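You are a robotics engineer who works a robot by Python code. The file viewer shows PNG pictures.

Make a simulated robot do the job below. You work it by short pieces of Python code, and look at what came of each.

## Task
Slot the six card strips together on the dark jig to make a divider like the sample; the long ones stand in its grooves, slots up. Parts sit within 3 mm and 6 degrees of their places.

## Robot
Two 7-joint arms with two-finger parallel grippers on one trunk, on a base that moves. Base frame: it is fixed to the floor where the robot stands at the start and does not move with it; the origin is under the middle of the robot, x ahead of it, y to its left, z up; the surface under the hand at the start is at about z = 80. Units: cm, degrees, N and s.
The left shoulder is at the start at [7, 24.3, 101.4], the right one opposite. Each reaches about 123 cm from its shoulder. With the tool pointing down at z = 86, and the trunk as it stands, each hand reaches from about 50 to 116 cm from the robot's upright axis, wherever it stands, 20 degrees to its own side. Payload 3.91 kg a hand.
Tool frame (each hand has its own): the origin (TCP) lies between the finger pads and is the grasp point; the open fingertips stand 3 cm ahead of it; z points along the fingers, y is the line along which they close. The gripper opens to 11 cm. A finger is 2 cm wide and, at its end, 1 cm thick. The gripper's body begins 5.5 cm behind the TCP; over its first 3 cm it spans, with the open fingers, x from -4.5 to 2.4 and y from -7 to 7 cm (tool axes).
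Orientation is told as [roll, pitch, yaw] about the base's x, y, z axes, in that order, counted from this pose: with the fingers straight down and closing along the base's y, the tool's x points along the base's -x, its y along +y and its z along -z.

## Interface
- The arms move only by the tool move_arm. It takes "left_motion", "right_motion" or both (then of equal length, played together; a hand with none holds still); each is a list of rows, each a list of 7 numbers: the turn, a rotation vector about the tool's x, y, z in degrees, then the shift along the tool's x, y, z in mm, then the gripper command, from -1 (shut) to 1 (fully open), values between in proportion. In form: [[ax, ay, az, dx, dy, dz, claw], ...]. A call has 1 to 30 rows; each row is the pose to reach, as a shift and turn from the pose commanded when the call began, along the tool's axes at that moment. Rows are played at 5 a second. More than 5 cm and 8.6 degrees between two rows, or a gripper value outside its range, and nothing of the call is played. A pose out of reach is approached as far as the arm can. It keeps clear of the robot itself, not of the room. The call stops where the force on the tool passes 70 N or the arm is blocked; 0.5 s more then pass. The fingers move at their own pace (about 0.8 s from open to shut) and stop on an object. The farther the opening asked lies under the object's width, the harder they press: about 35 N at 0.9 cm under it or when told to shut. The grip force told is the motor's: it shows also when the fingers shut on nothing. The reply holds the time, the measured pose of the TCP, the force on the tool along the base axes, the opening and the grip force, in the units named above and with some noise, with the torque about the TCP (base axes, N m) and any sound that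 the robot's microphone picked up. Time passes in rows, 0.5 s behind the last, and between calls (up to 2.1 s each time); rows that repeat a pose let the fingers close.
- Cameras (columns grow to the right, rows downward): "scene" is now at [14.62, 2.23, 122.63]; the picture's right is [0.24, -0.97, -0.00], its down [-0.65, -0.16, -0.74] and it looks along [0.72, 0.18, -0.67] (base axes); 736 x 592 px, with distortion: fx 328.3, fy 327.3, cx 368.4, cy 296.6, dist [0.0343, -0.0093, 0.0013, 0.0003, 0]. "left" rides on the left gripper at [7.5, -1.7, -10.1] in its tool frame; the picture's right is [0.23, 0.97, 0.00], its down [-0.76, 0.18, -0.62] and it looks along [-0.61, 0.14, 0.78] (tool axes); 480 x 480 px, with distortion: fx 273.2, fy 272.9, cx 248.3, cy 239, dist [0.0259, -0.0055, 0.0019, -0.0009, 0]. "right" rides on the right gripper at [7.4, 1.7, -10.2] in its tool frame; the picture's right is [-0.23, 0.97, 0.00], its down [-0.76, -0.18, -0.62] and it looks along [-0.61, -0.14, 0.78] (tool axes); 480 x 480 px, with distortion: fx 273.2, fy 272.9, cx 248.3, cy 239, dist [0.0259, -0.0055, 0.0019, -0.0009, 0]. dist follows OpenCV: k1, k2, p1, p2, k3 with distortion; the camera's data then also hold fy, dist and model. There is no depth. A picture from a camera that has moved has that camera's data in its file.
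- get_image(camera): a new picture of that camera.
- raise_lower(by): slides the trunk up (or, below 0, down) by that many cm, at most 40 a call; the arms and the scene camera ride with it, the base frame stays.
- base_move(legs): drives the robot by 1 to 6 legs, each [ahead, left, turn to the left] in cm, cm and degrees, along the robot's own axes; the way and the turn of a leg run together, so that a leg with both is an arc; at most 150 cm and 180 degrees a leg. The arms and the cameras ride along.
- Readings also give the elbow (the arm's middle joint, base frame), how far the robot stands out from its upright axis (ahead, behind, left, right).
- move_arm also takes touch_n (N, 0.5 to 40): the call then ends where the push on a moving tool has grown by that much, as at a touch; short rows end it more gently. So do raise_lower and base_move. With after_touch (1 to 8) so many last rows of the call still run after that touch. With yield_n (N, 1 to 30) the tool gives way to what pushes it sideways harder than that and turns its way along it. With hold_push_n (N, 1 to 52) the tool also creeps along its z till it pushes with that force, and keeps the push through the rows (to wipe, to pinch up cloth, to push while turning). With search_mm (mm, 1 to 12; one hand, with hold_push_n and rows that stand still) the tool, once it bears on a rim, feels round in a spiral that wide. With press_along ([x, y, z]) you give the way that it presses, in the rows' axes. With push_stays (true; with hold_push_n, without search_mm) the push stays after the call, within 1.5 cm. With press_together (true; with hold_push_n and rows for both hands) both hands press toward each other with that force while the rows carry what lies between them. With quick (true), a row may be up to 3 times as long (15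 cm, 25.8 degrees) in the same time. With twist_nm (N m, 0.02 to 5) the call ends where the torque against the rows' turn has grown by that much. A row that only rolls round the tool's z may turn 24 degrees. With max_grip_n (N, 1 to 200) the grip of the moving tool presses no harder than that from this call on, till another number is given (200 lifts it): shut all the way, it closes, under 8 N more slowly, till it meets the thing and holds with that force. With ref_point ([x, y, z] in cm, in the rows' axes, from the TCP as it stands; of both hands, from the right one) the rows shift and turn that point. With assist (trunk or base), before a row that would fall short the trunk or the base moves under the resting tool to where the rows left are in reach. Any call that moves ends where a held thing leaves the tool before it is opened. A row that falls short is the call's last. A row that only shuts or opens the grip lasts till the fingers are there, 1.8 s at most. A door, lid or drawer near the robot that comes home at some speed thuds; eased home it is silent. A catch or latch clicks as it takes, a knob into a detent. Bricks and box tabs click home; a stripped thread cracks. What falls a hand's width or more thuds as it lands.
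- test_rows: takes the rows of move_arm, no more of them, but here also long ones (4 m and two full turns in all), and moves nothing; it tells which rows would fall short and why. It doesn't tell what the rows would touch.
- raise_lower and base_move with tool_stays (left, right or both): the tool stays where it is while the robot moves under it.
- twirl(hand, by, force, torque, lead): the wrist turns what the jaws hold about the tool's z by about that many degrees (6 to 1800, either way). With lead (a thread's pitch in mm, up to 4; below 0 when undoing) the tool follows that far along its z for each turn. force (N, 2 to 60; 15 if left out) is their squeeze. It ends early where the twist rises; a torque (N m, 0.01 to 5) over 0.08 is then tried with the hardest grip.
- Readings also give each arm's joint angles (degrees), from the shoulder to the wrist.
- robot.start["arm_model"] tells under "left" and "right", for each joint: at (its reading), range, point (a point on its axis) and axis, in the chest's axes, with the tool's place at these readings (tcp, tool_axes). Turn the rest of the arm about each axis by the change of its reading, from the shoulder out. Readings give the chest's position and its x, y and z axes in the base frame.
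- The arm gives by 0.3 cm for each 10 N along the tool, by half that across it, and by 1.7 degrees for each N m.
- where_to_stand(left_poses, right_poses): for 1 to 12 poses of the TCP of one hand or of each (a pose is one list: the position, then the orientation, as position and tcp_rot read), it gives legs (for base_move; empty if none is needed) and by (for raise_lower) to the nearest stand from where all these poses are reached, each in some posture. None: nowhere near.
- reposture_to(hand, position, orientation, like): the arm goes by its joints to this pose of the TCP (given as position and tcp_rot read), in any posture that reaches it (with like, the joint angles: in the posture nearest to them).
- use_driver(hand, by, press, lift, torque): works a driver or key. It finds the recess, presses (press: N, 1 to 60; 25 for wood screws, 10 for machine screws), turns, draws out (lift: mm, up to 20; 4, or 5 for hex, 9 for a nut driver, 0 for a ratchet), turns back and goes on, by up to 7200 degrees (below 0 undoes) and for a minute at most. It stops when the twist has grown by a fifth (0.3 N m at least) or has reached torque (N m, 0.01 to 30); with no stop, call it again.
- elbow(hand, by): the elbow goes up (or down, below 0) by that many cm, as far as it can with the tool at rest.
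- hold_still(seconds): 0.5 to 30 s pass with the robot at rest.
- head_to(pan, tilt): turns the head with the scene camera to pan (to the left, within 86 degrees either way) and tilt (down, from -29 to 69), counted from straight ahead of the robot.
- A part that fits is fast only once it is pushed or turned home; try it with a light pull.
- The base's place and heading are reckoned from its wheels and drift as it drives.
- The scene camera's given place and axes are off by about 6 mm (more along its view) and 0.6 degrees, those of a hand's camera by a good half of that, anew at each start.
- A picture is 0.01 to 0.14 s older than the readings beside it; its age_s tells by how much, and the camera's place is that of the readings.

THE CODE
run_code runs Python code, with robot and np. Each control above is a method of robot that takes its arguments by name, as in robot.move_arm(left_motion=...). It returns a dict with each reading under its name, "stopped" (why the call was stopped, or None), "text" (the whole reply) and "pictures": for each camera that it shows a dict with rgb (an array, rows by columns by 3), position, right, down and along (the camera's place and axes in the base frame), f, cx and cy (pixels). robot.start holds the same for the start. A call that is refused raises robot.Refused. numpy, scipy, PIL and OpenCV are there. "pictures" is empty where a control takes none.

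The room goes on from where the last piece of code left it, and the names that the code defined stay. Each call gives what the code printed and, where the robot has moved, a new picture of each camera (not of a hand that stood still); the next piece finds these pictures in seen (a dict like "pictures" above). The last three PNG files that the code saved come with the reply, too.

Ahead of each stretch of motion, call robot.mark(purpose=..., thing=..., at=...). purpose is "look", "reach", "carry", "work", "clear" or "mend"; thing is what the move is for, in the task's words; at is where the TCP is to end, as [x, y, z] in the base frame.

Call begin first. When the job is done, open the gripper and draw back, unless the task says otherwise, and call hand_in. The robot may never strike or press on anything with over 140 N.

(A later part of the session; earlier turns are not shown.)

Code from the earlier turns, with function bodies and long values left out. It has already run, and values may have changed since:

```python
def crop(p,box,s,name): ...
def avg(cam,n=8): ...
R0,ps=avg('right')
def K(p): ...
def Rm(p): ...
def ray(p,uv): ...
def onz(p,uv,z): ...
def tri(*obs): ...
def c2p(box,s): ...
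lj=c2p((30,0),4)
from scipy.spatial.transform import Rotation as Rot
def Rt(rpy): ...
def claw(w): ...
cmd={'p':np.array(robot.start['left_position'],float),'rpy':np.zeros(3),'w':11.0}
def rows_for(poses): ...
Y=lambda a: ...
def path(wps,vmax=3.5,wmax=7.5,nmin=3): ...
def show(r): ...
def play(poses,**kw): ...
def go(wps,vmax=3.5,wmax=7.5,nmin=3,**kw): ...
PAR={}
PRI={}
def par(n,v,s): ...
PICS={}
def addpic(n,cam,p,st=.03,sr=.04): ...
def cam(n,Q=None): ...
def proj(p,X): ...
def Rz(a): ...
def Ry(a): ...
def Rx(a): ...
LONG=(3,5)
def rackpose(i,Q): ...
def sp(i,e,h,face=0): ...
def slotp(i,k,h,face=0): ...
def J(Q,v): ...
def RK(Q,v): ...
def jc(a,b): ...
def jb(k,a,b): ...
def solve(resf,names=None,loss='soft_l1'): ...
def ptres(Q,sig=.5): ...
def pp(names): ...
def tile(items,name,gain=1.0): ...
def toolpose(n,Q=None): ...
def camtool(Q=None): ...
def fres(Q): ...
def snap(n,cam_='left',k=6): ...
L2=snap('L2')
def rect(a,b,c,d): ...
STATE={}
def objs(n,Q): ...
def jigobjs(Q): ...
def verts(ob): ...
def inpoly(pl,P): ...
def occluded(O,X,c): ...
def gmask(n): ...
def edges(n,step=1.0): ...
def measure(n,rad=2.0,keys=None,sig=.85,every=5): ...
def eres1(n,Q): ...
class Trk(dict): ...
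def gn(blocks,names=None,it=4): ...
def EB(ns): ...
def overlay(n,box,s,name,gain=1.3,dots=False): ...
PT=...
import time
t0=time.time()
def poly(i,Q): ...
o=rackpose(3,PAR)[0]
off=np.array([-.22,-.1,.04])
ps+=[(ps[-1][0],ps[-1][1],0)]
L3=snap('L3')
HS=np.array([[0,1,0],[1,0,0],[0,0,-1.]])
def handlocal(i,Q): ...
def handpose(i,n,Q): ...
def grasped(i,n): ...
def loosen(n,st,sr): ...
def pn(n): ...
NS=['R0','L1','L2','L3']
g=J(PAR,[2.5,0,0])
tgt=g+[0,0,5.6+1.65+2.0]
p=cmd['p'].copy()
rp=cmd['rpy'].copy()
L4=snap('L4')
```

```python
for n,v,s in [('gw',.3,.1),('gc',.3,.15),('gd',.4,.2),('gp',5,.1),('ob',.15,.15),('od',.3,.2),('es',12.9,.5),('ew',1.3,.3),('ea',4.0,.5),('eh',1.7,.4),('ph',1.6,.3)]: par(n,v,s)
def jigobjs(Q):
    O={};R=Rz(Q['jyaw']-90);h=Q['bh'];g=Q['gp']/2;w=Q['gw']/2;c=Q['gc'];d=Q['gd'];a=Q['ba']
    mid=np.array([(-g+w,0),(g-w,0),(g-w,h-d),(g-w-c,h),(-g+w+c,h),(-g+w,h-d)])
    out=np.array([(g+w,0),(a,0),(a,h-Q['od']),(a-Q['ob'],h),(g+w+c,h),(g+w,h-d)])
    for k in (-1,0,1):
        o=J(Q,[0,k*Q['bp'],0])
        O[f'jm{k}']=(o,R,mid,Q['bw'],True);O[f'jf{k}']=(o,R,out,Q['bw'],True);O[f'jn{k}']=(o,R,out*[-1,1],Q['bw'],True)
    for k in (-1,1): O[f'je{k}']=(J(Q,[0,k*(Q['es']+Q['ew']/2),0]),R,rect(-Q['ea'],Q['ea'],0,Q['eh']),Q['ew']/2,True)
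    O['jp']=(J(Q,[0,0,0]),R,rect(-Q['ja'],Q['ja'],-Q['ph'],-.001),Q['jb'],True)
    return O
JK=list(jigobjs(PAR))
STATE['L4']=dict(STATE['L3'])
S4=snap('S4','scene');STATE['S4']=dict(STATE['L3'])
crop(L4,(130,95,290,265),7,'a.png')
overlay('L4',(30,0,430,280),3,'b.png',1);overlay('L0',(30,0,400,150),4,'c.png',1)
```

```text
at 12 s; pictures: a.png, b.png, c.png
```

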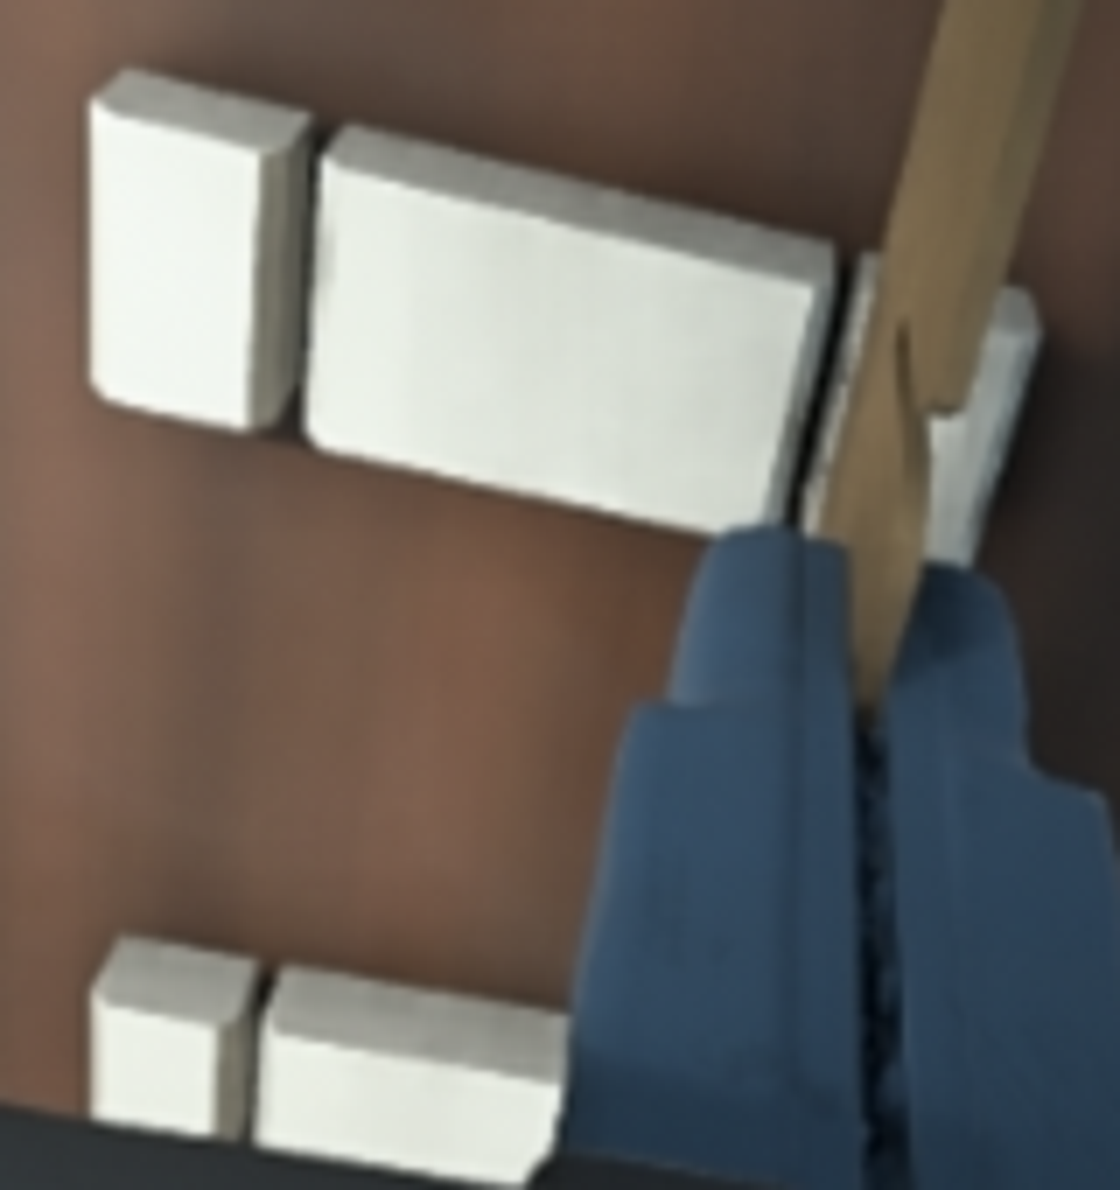

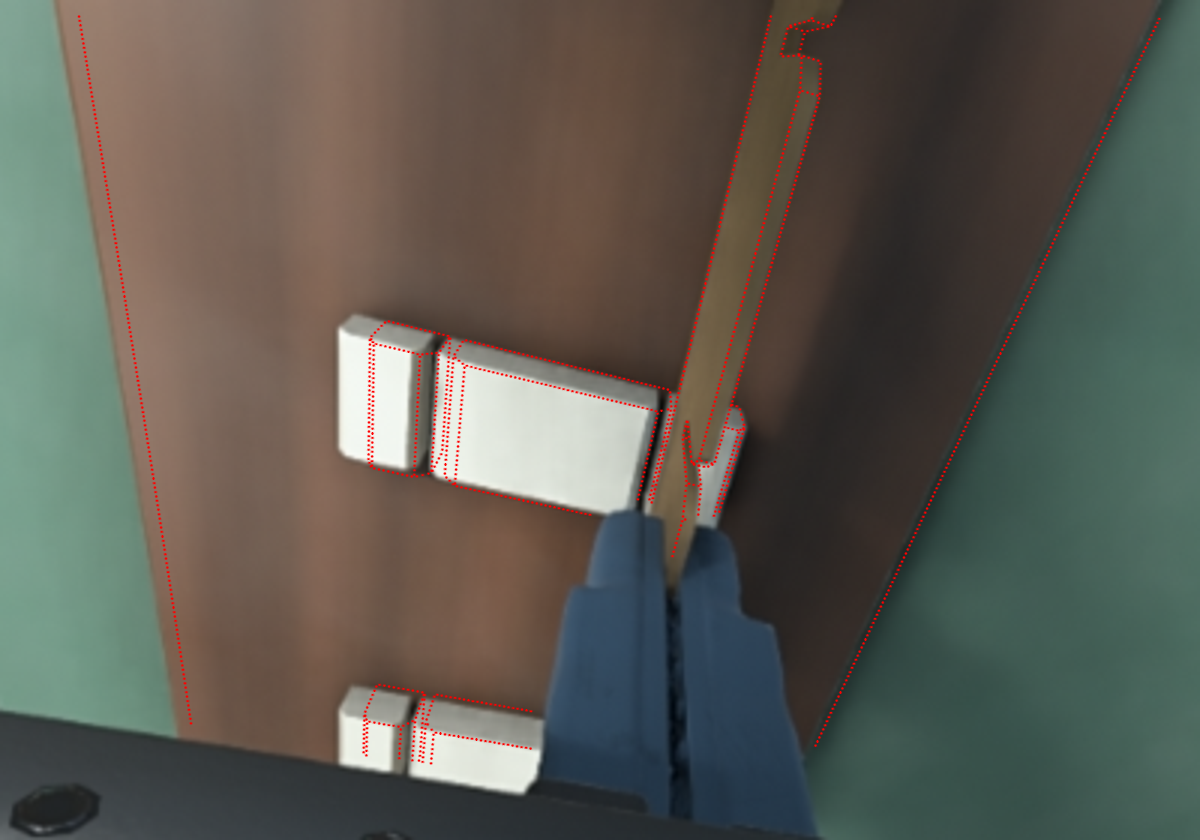

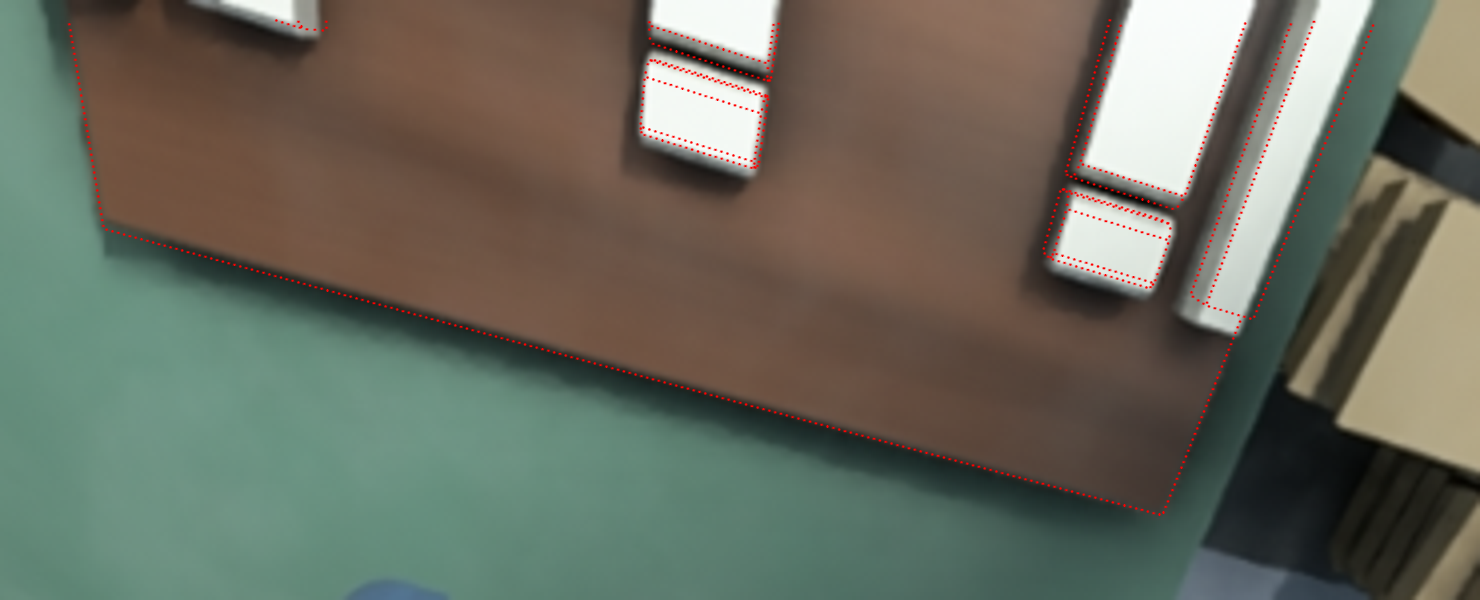

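```python
def jigobjs(Q):
    O={};R=Rz(Q['jyaw']-90);h=Q['bh'];g=Q['P']/2;w=Q['gw']/2;c=Q['gc'];d=Q['gd'];a=Q['ba']
    mid=np.array([(-g+w,0),(g-w,0),(g-w,h-d),(g-w-c,h),(-g+w+c,h),(-g+w,h-d)])
    out=np.array([(g+w,0),(a+c,0),(a+c,h-d),(a,h),(g+w+c,h),(g+w,h-d)])
    for k in (-1,0,1):
        o=J(Q,[0,k*Q['bp'],0])
        O[f'jm{k}']=(o,R,mid,Q['bw'],True);O[f'jf{k}']=(o,R,out,Q['bw'],True);O[f'jn{k}']=(o,R,out*[-1,1],Q['bw'],True)
    for k in (-1,1): O[f'je{k}']=(J(Q,[0,k*(Q['es']+Q['ew']/2),0]),R,rect(-Q['ea'],Q['ea'],0,Q['eh']),Q['ew']/2,True)
    O['jp']=(J(Q,[0,0,0]),R,rect(-Q['ja'],Q['ja'],-Q['ph'],-.001),Q['jb'],True)
    return O
for n in PICS: loosen(n,.06,.08)
l4=c2p((130,95),7);l4b=c2p((30,0),3)
for k,pts in [(0,[(128,66),(312,113),(346,123),(261,156)]),(-1,[(124,936),(261,960),(285,965),(221,1023)])]:
    for f,uv in zip([lambda Q:(-Q['ba']-Q['gc'],0),lambda Q:(-Q['P']/2-Q['gw']/2,0),lambda Q:(-Q['P']/2+Q['gw']/2,0),lambda Q:(-Q['P']/2-Q['gw']/2-Q['gc'],Q['bh'])],pts):
        PT.append(('L4',lambda Q,f=f,k=k:J(Q,[f(Q)[0],k*Q['bp']+Q['bw'],f(Q)[1]]),l4(*uv)))
PT+=[('L4',lambda Q:J(Q,[Q['P']/2-Q['gw']/2,Q['bw'],0]),l4(833,242)),('L4',lambda Q:J(Q,[Q['P']/2+Q['gw']/2,Q['bw'],0]),l4(862,251)),('L4',lambda Q:J(Q,[Q['P']/2-Q['gw']/2-Q['gc'],Q['bw'],Q['bh']]),l4(813,289)),('L4',lambda Q:J(Q,[-Q['P']/2-Q['gw']/2-Q['gc'],-Q['bw'],Q['bh']]),l4(249,432))]
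PT+=[('L0',lambda Q:J(Q,[Q['ea'],Q['es'],0]),lj(1178,313)),('L0',lambda Q:J(Q,[Q['ea'],Q['es']+Q['ew'],Q['eh']]),lj(1236,336)),('L0',lambda Q:J(Q,[Q['ea'],Q['es'],Q['eh']]),lj(1194,323))]
gn([lambda Q:ptres(Q,.4),fres]+EB(NS),it=12)
NS=['R0','L0','L1','L2','L3','L4']
for rad in (2.5,1.5,1.2):
    print([measure(n,rad=rad,every=4) for n in ['L0','L4']]);gn([lambda Q:ptres(Q,.4),fres]+EB(NS),it=3)
pp([n for n in PAR if n[:2] not in ('du','dv','ln','dy','S0','R0','S4')])
print([np.round(eres1(n,PAR).std()*.35,2) for n in NS])
def injig(i,n):
    o,R=handpose(i,n,PAR);Rj=Rz(PAR['jyaw']);return Rj.T@(o-J(PAR,[0,0,0])),Rot.from_matrix(Rj.T@R).as_euler('xyz',degrees=True)
print(injig(3,'L4'))
overlay('L4',(130,95,290,265),7,'b.png',1);overlay('L0',(30,0,400,150),4,'c.png',1);overlay('S4',(160,210,360,330),7,'a.png',1)
```

```text
[297, 376]
[298, 371]
[298, 369]
rx=65.750(0.039)  ry=-0.310(0.051)  ryaw=-0.900(0.101)  rz=81.846(0.063)  rp=3.408(0.009)  H=4.940(0.020)  Ls=14.889(0.036)  Ll=24.889(0.060)  t=0.219(0.001)  P=4.976(0.012)  sw=0.295(0.005)  cw=0.884(0.026)  cd=0.602(0.031)  jx=60.721(0.048)  jy=36.333(0.046)  jyaw=-0.974(0.091)  jz=82.055(0.074)  ja=9.366(0.022)  jb=14.332(0.035)  bh=1.349(0.013)  bw=1.306(0.004)  ba=4.165(0.011)  bp=10.127(0.024)  ra=10.927(0.036)  rb=6.895(0.028)  left_t0=-0.094(0.019)  left_r0=-0.083(0.054)  left_t1=0.503(0.030)  left_r1=0.364(0.067)  left_t2=0.172(0.047)  left_r2=0.076(0.061)  right_t0=0.069(0.111)  right_r0=-0.461(0.115)  right_t1=-0.199(0.098)  right_r1=0.478(0.137)  right_t2=0.466(0.110)  right_r2=0.039(0.111)  scene_t0=0.370(0.180)  scene_r0=0.392(0.189)  scene_t1=0.476(0.207)  scene_r1=-0.296(0.156)  scene_t2=-0.635(0.137)  scene_r2=0.976(0.116)  L0_t0=0.039(0.047)  L0_r0=0.041(0.069)  L0_t1=-0.069(0.047)  L0_r1=0.037(0.061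)  L0_t2=0.004(0.047)  L0_r2=-0.047(0.057)  L1_t0=0.005(0.038)  L1_r0=0.064(0.061)  L1_t1=0.033(0.040)  L1_r1=0.008(0.053)  L1_t2=-0.102(0.038)  L1_r2=0.023(0.050)  fw=0.977(0.009)  fz=2.972(0.042)  fy=0.086(0.013)  L2_t0=0.036(0.035)  L2_r0=0.006(0.051)  L2_t1=0.024(0.035)  L2_r1=0.017(0.047)  L2_t2=0.007(0.035)  L2_r2=-0.109(0.046)  ssw=0.300(0.100)  sd=2.505(0.019)  ssd=2.550(0.200)  Ps=5.000(0.300)  L3_t0=-0.021(0.036)  L3_r0=-0.127(0.053)  L3_t1=-0.072(0.035)  L3_r1=0.169(0.049)  L3_t2=0.037(0.038)  L3_r2=0.177(0.047)  hx3=-0.001(0.021)  hy3=-0.001(0.009)  hz3=5.596(0.036)  ha3=-0.072(0.081)  hb3=-0.238(0.072)  hc3=-0.151(0.173)  L4_t0=0.038(0.047)  L4_r0=0.005(0.061)  L4_t1=0.085(0.046)  L4_r1=-0.160(0.058)  L4_t2=0.030(0.041)  L4_r2=0.037(0.055)  gw=0.264(0.009)  gc=0.193(0.006)  gd=0.360(0.041)  gp=5.000(0.100)  ob=0.150(0.150)  od=0.300(0.200)  es=12.669(0.031)  ew=1.110(0.012)  ea=4.473(0.019)  eh=1.794(0.041)  ph=1.600(0.300)
[np.float64(0.32), np.float64(0.16), np.float64(0.17), np.float64(0.19), np.float64(0.47), np.float64(0.2)]
(array([ 2.596, -0.022,  3.293]), array([-0.199, -0.203,  0.067]))
at 12 s; pictures: b.png, c.png, a.png
```

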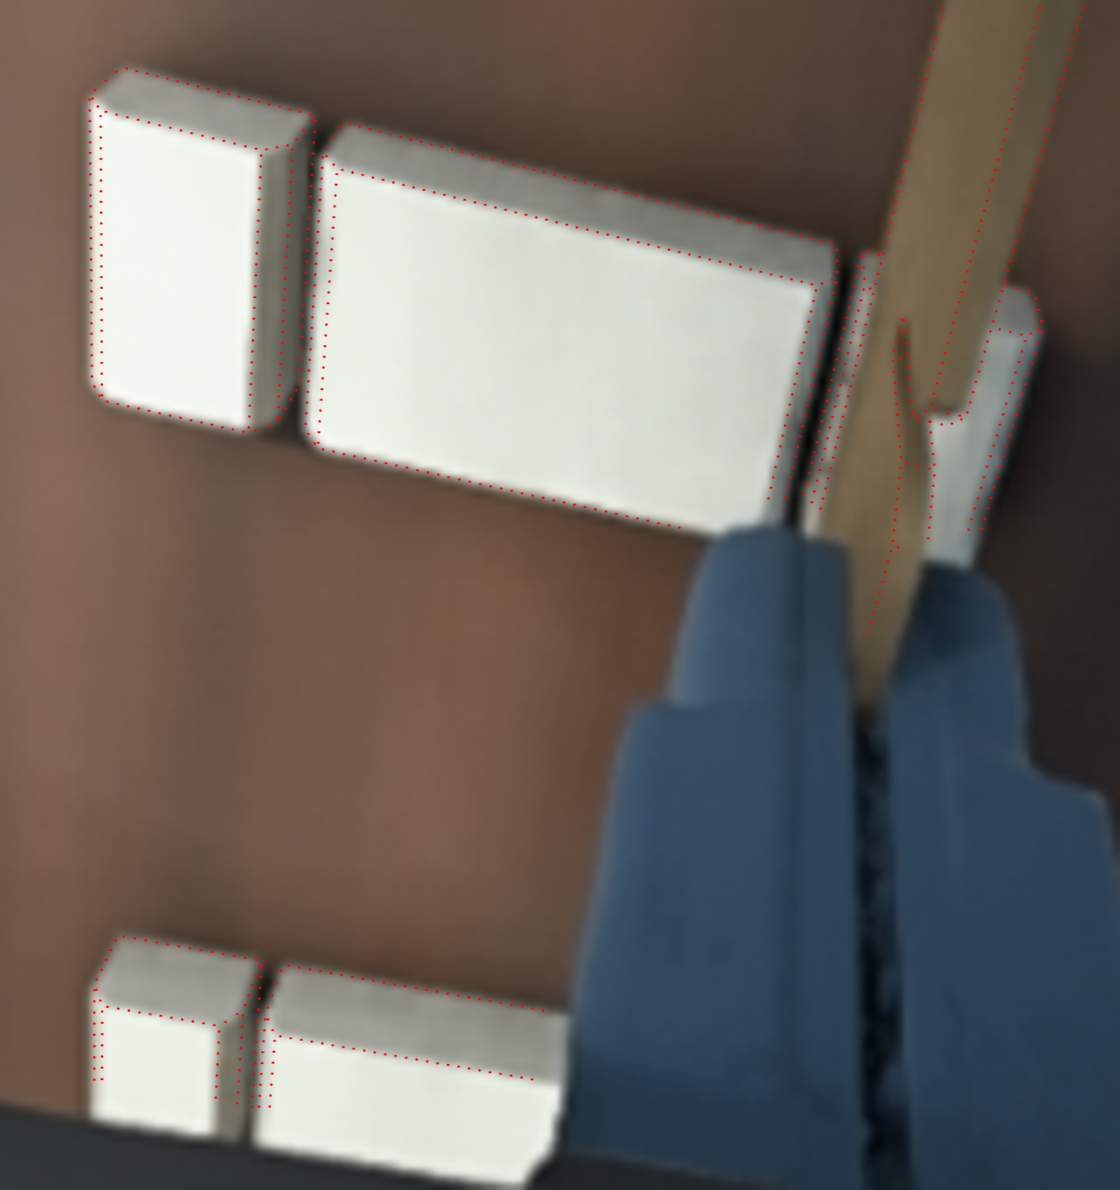

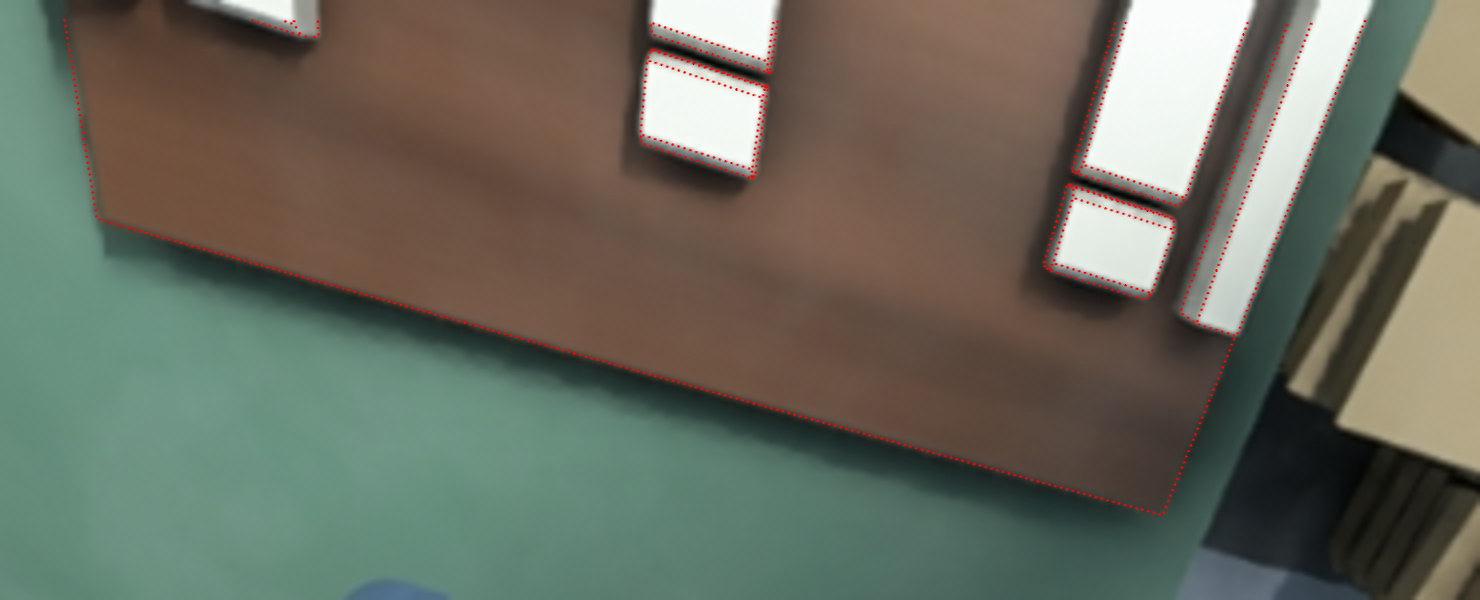

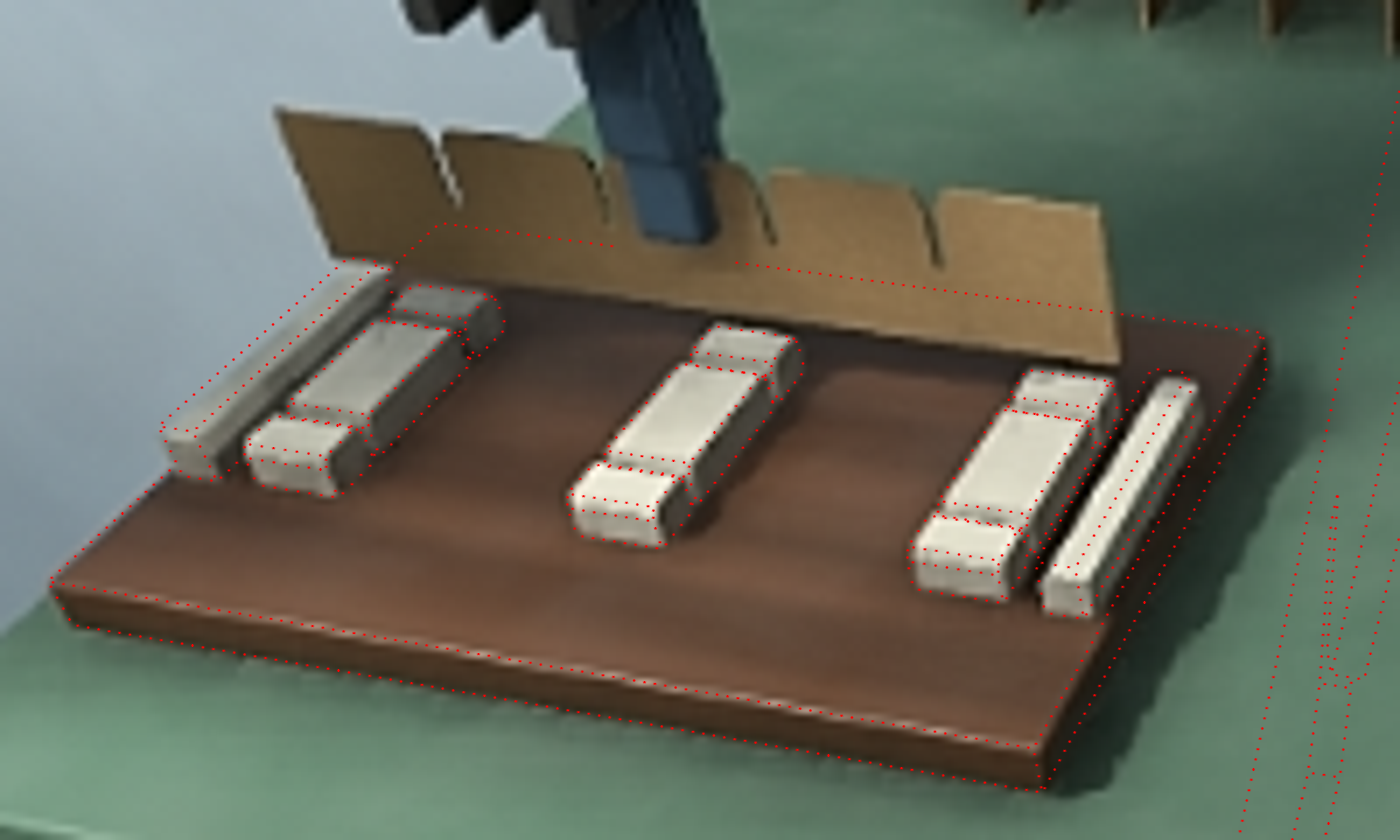

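```python
def handpose(i,n,Q):
    o,R=toolpose('L'+n[1:],Q);a,B=handlocal(i,Q);return o+R@a,R@B
e,a=injig(3,'L4')
d=Rz(PAR['jyaw'])@(np.array([PAR['P']/2,0,0])-e);print(d)
p=cmd['p'].copy();rp=cmd['rpy']+[.1,.1,-.05]
robot.mark(purpose='carry',thing='first long card strip',at=(toolpose('L4')[0]+d).round(1).tolist())
ps=[(p+[d[0],d[1],z],rp,0) for z in (-.4,-.9,-1.4,-1.8,-2.15,-2.5,-2.8,-3.05,-3.25,-3.4)]
r=play(ps,touch_n=5)
L5=snap('L5');S5=snap('S5','scene');STATE['L5']=STATE['S5']=dict(STATE['L3'])
def locate(n,keys,rads=(3.5,2,1.2),extra=[]):
    loosen(n,.08,.1)
    for rad in rads: k=measure(n,rad=rad,keys=keys,every=4);gn(EB([n]),pn(n)+extra,it=4)
    print(n,k,'edge rms',(eres1(n,PAR).std()*.35).round(2));pp(pn(n)+extra)
locate('L5',JK+[3]);print(injig(3,'L5'))
overlay('L5',(100,0,340,280),4,'b.png',1);crop(S5,(160,210,360,330),7,'a.png')
```

```text
[-0.108  0.024 -3.293]
t 14.7 stop None | p [63.34, 36.11, 87.81] rot [0.1, 0.2, -90.8] F [0.6, 2.0, 2.9] T [-0.24, -0.01, -0.02] w 0.08 g 35.1 | cmd [63.515 36.341 87.477] [  0.3    0.2  -90.95]
    left_joint angles: [88.6, 69.0, -81.4, 122.0, 92.9, -96.3, -37.7]
    left joints allow a turn about the tool's z of: [130.0, -210.0]
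L5 tool by camera [63.37  36.249 87.654] [  0.009   0.124 -90.782] minus cmd [-0.145 -0.092  0.178]
L5 362 edge rms 0.25
L5_t0=-0.064(0.012)  L5_t1=0.108(0.012)  L5_t2=-0.085(0.007)  L5_r0=0.078(0.044)  L5_r1=-0.176(0.035)  L5_r2=-0.023(0.025)
(array([ 2.538, -0.064,  0.126]), array([ 0.014, -0.081,  0.029]))
at 15 s; pictures: scene, left, b.png, a.png
```

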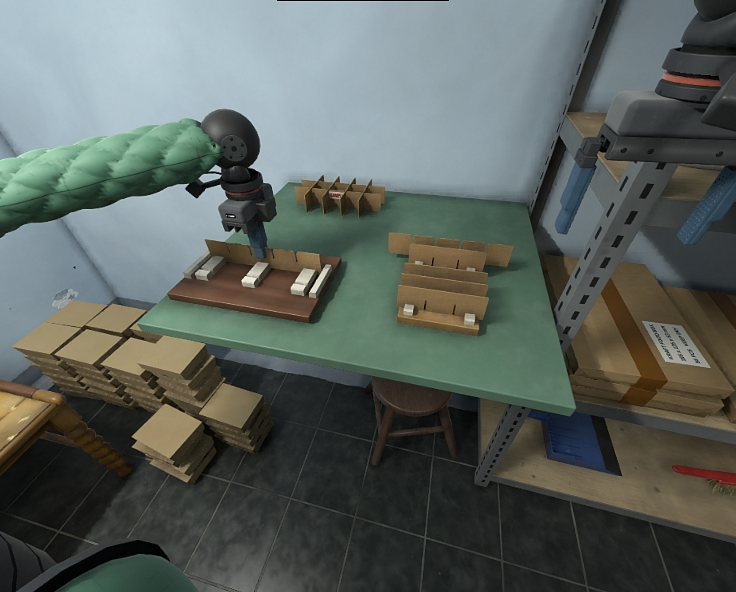

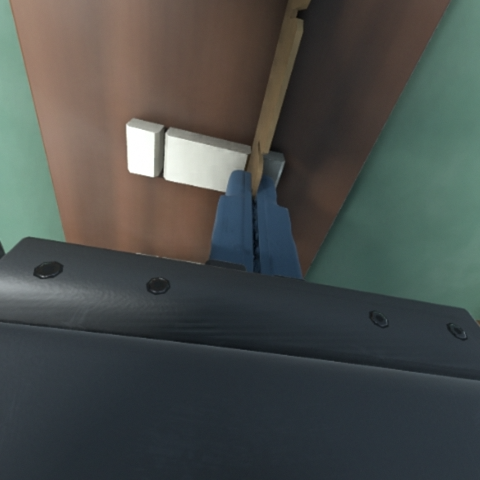

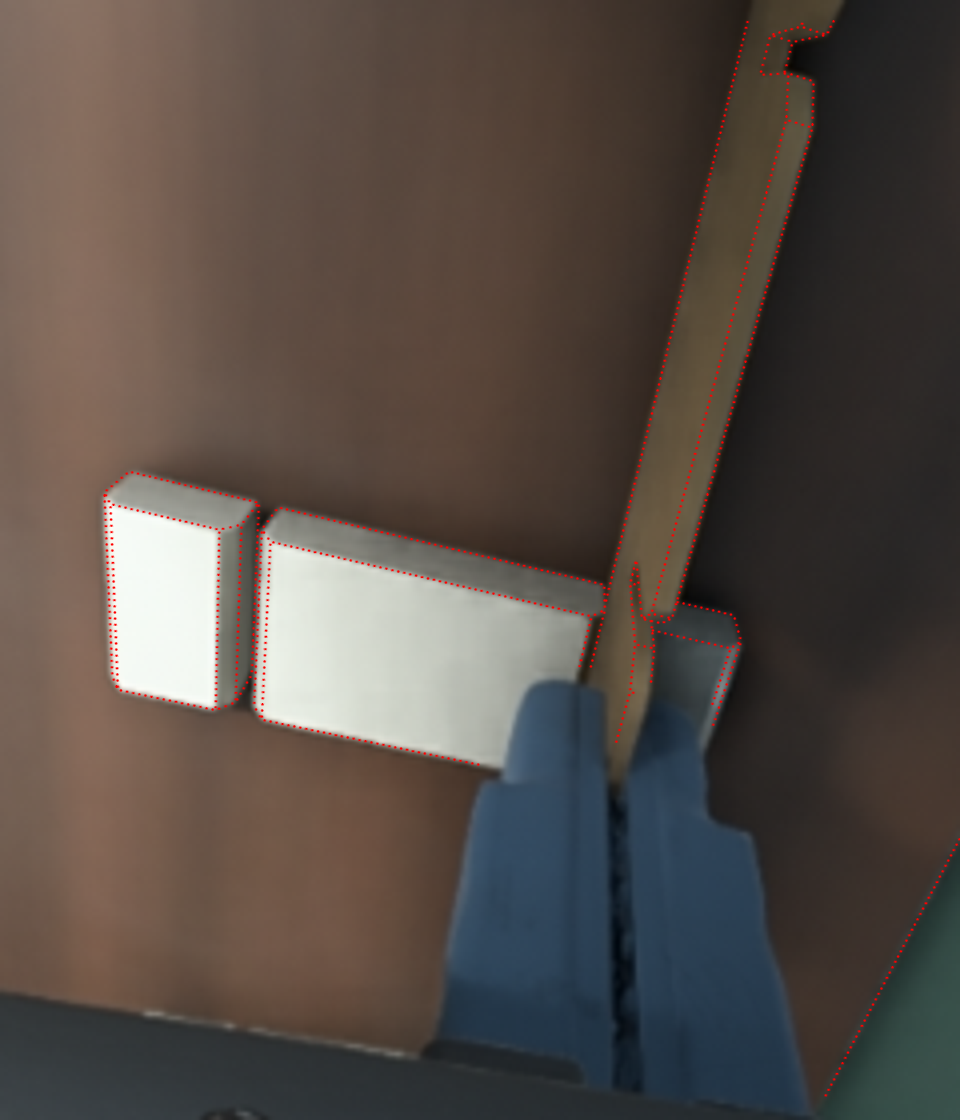

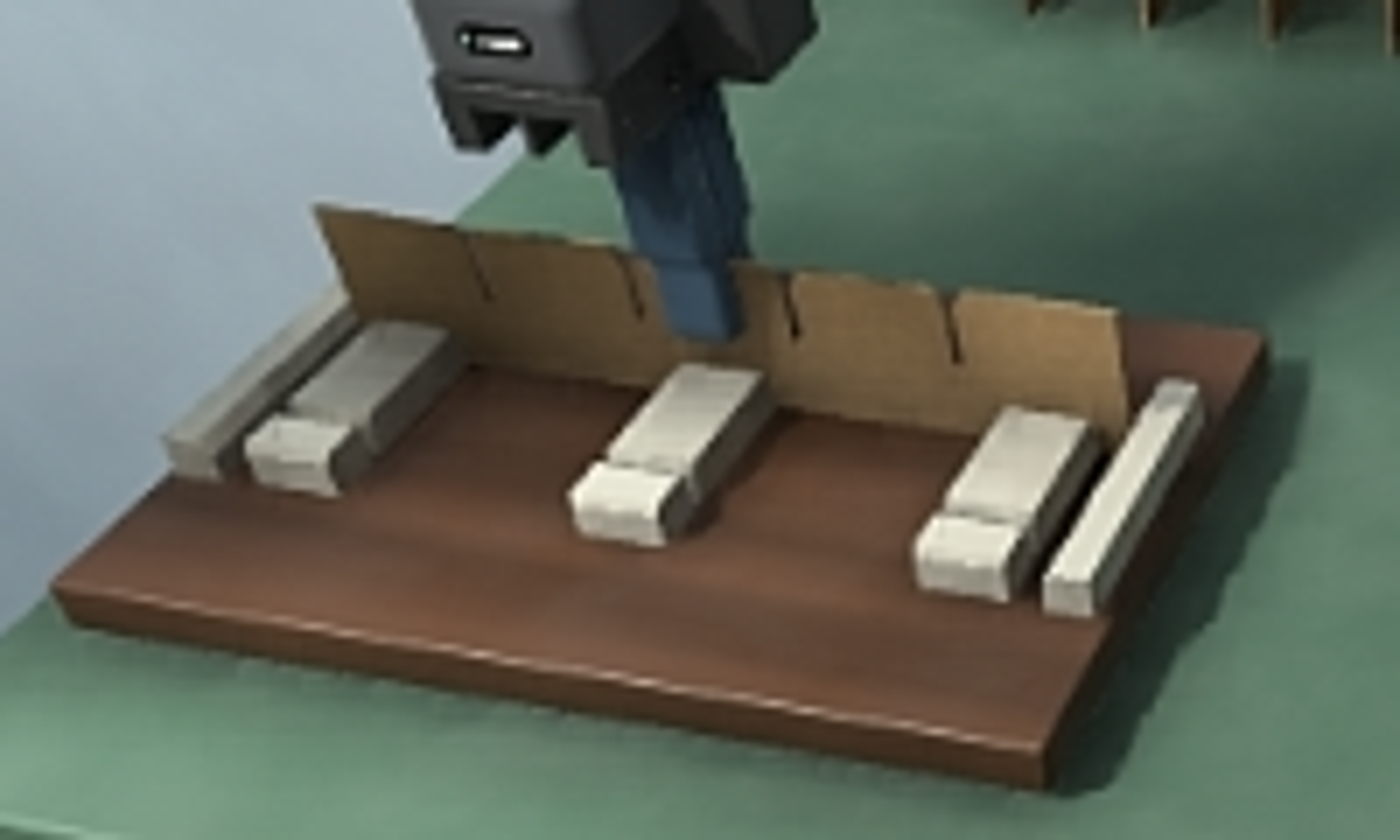

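```python
robot.mark(purpose='clear',thing='first long card strip',at=toolpose('L5')[0].round(1).tolist())
r=play([(cmd['p'],cmd['rpy'],1.9)])
L6=snap('L6');S6=snap('S6','scene')
PLACE={3:(.5,0),5:(-.5,0)}
def jigpose(i,n,Q):
    a,b=PLACE[i];R=Rz(Q['jyaw']+(0 if i in LONG else 90)+Q[f'qa{i}'])@Ry(Q[f'qb{i}'])@Rx(Q[f'qc{i}'])
    return J(Q,[a*Q['P']+Q[f'qx{i}'],b*Q['P']+Q[f'qy{i}'],Q[f'qz{i}']]),R
def placed(i):
    for k,s in zip('xyzabc',(.03,.2,.1,.1,1,.2) if i in LONG else (.1,.2,.2,1,1.5,1.5)): par(f'q{k}{i}',0,s)
def qn(i): return [f'q{k}{i}' for k in 'xyzabc']
placed(3);CUR={i:'rack' for i in range(6)};CUR[3]='jig';STATE['L6']=STATE['S6']=dict(CUR)
locate('L6',JK+[3],extra=qn(3))
overlay('L6',(100,0,340,280),4,'b.png',1.2);crop(S6,(160,210,360,330),7,'a.png')
if abs(PAR['qz3'])<.2:
    o=rackpose(5,PAR)[0];tgt=o+[0,0,8.9];p=cmd['p'].copy();rp=np.array([.2,.1,-91.0]);off=np.array([-.15,-.15,.05])
    robot.mark(purpose='reach',thing='second long card strip',at=tgt.round(1).tolist())
    r=go([(p+[0,0,2.5],rp,1.9),(p+[.3,-2.5,4.8],rp,1.9),(p+[3,-10,5.8],rp,1.9),(tgt+[-1.2,5,2],rp,1.9),(tgt-off,rp,1.9)],vmax=3.5)
    L7=snap('L7');STATE['L7']=dict(CUR);locate('L7',[0,1,2,4,5])
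    overlay('L7',(0,0,480,300),3,'c.png',1.2)
```

```text
t 15.2 stop None | p [63.38, 36.13, 87.69] rot [-0.1, 0.1, -90.9] F [-0.5, -0.4, 0.6] T [-0.01, 0.04, 0.03] w 1.88 g 0.1 | cmd [63.515 36.341 87.477] [  0.3    0.2  -90.95]
    left_mean force: [-0.11, 0.65, 1.05]
    left_joint angles: [88.6, 68.9, -81.4, 121.9, 92.9, -96.3, -37.8]
    left joints allow a turn about the tool's z of: [130.0, -210.0]
L6 tool by camera [63.318 36.084 87.543] [  0.084  -0.006 -90.826] minus cmd [-0.198 -0.257  0.067]
L6 407 edge rms 0.24
L6_t0=0.065(0.012)  L6_t1=0.075(0.012)  L6_t2=-0.136(0.008)  L6_r0=0.198(0.048)  L6_r1=-0.247(0.035)  L6_r2=-0.120(0.025)  qx3=0.052(0.006)  qy3=-0.052(0.014)  qz3=0.024(0.051)  qa3=-0.071(0.045)  qb3=0.036(0.063)  qc3=-0.012(0.185)
t 19.6 stop None | p [74.28, -0.42, 90.81] rot [0.0, 0.2, -90.9] F [-0.4, 0.4, -0.1] T [0.0, 0.0, 0.02] w 1.88 g 0.1 | cmd [74.405 -0.214 90.696] [  0.2   0.1 -91. ]
    left_joint angles: [92.9, 28.0, -83.7, 102.1, 93.5, -96.9, -16.5]
    left joints allow a turn about the tool's z of: [150.0, -190.0]
L7 tool by camera [74.281 -0.299 90.824] [ -0.054   0.188 -90.766] minus cmd [-0.124 -0.085  0.128]
L7 489 edge rms 0.26
L7_t0=0.052(0.007)  L7_t1=0.079(0.013)  L7_t2=-0.018(0.008)  L7_r0=-0.000(0.038)  L7_r1=-0.185(0.021)  L7_r2=-0.103(0.024)
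at 20 s; pictures: scene, left, b.png, a.png, c.png
```

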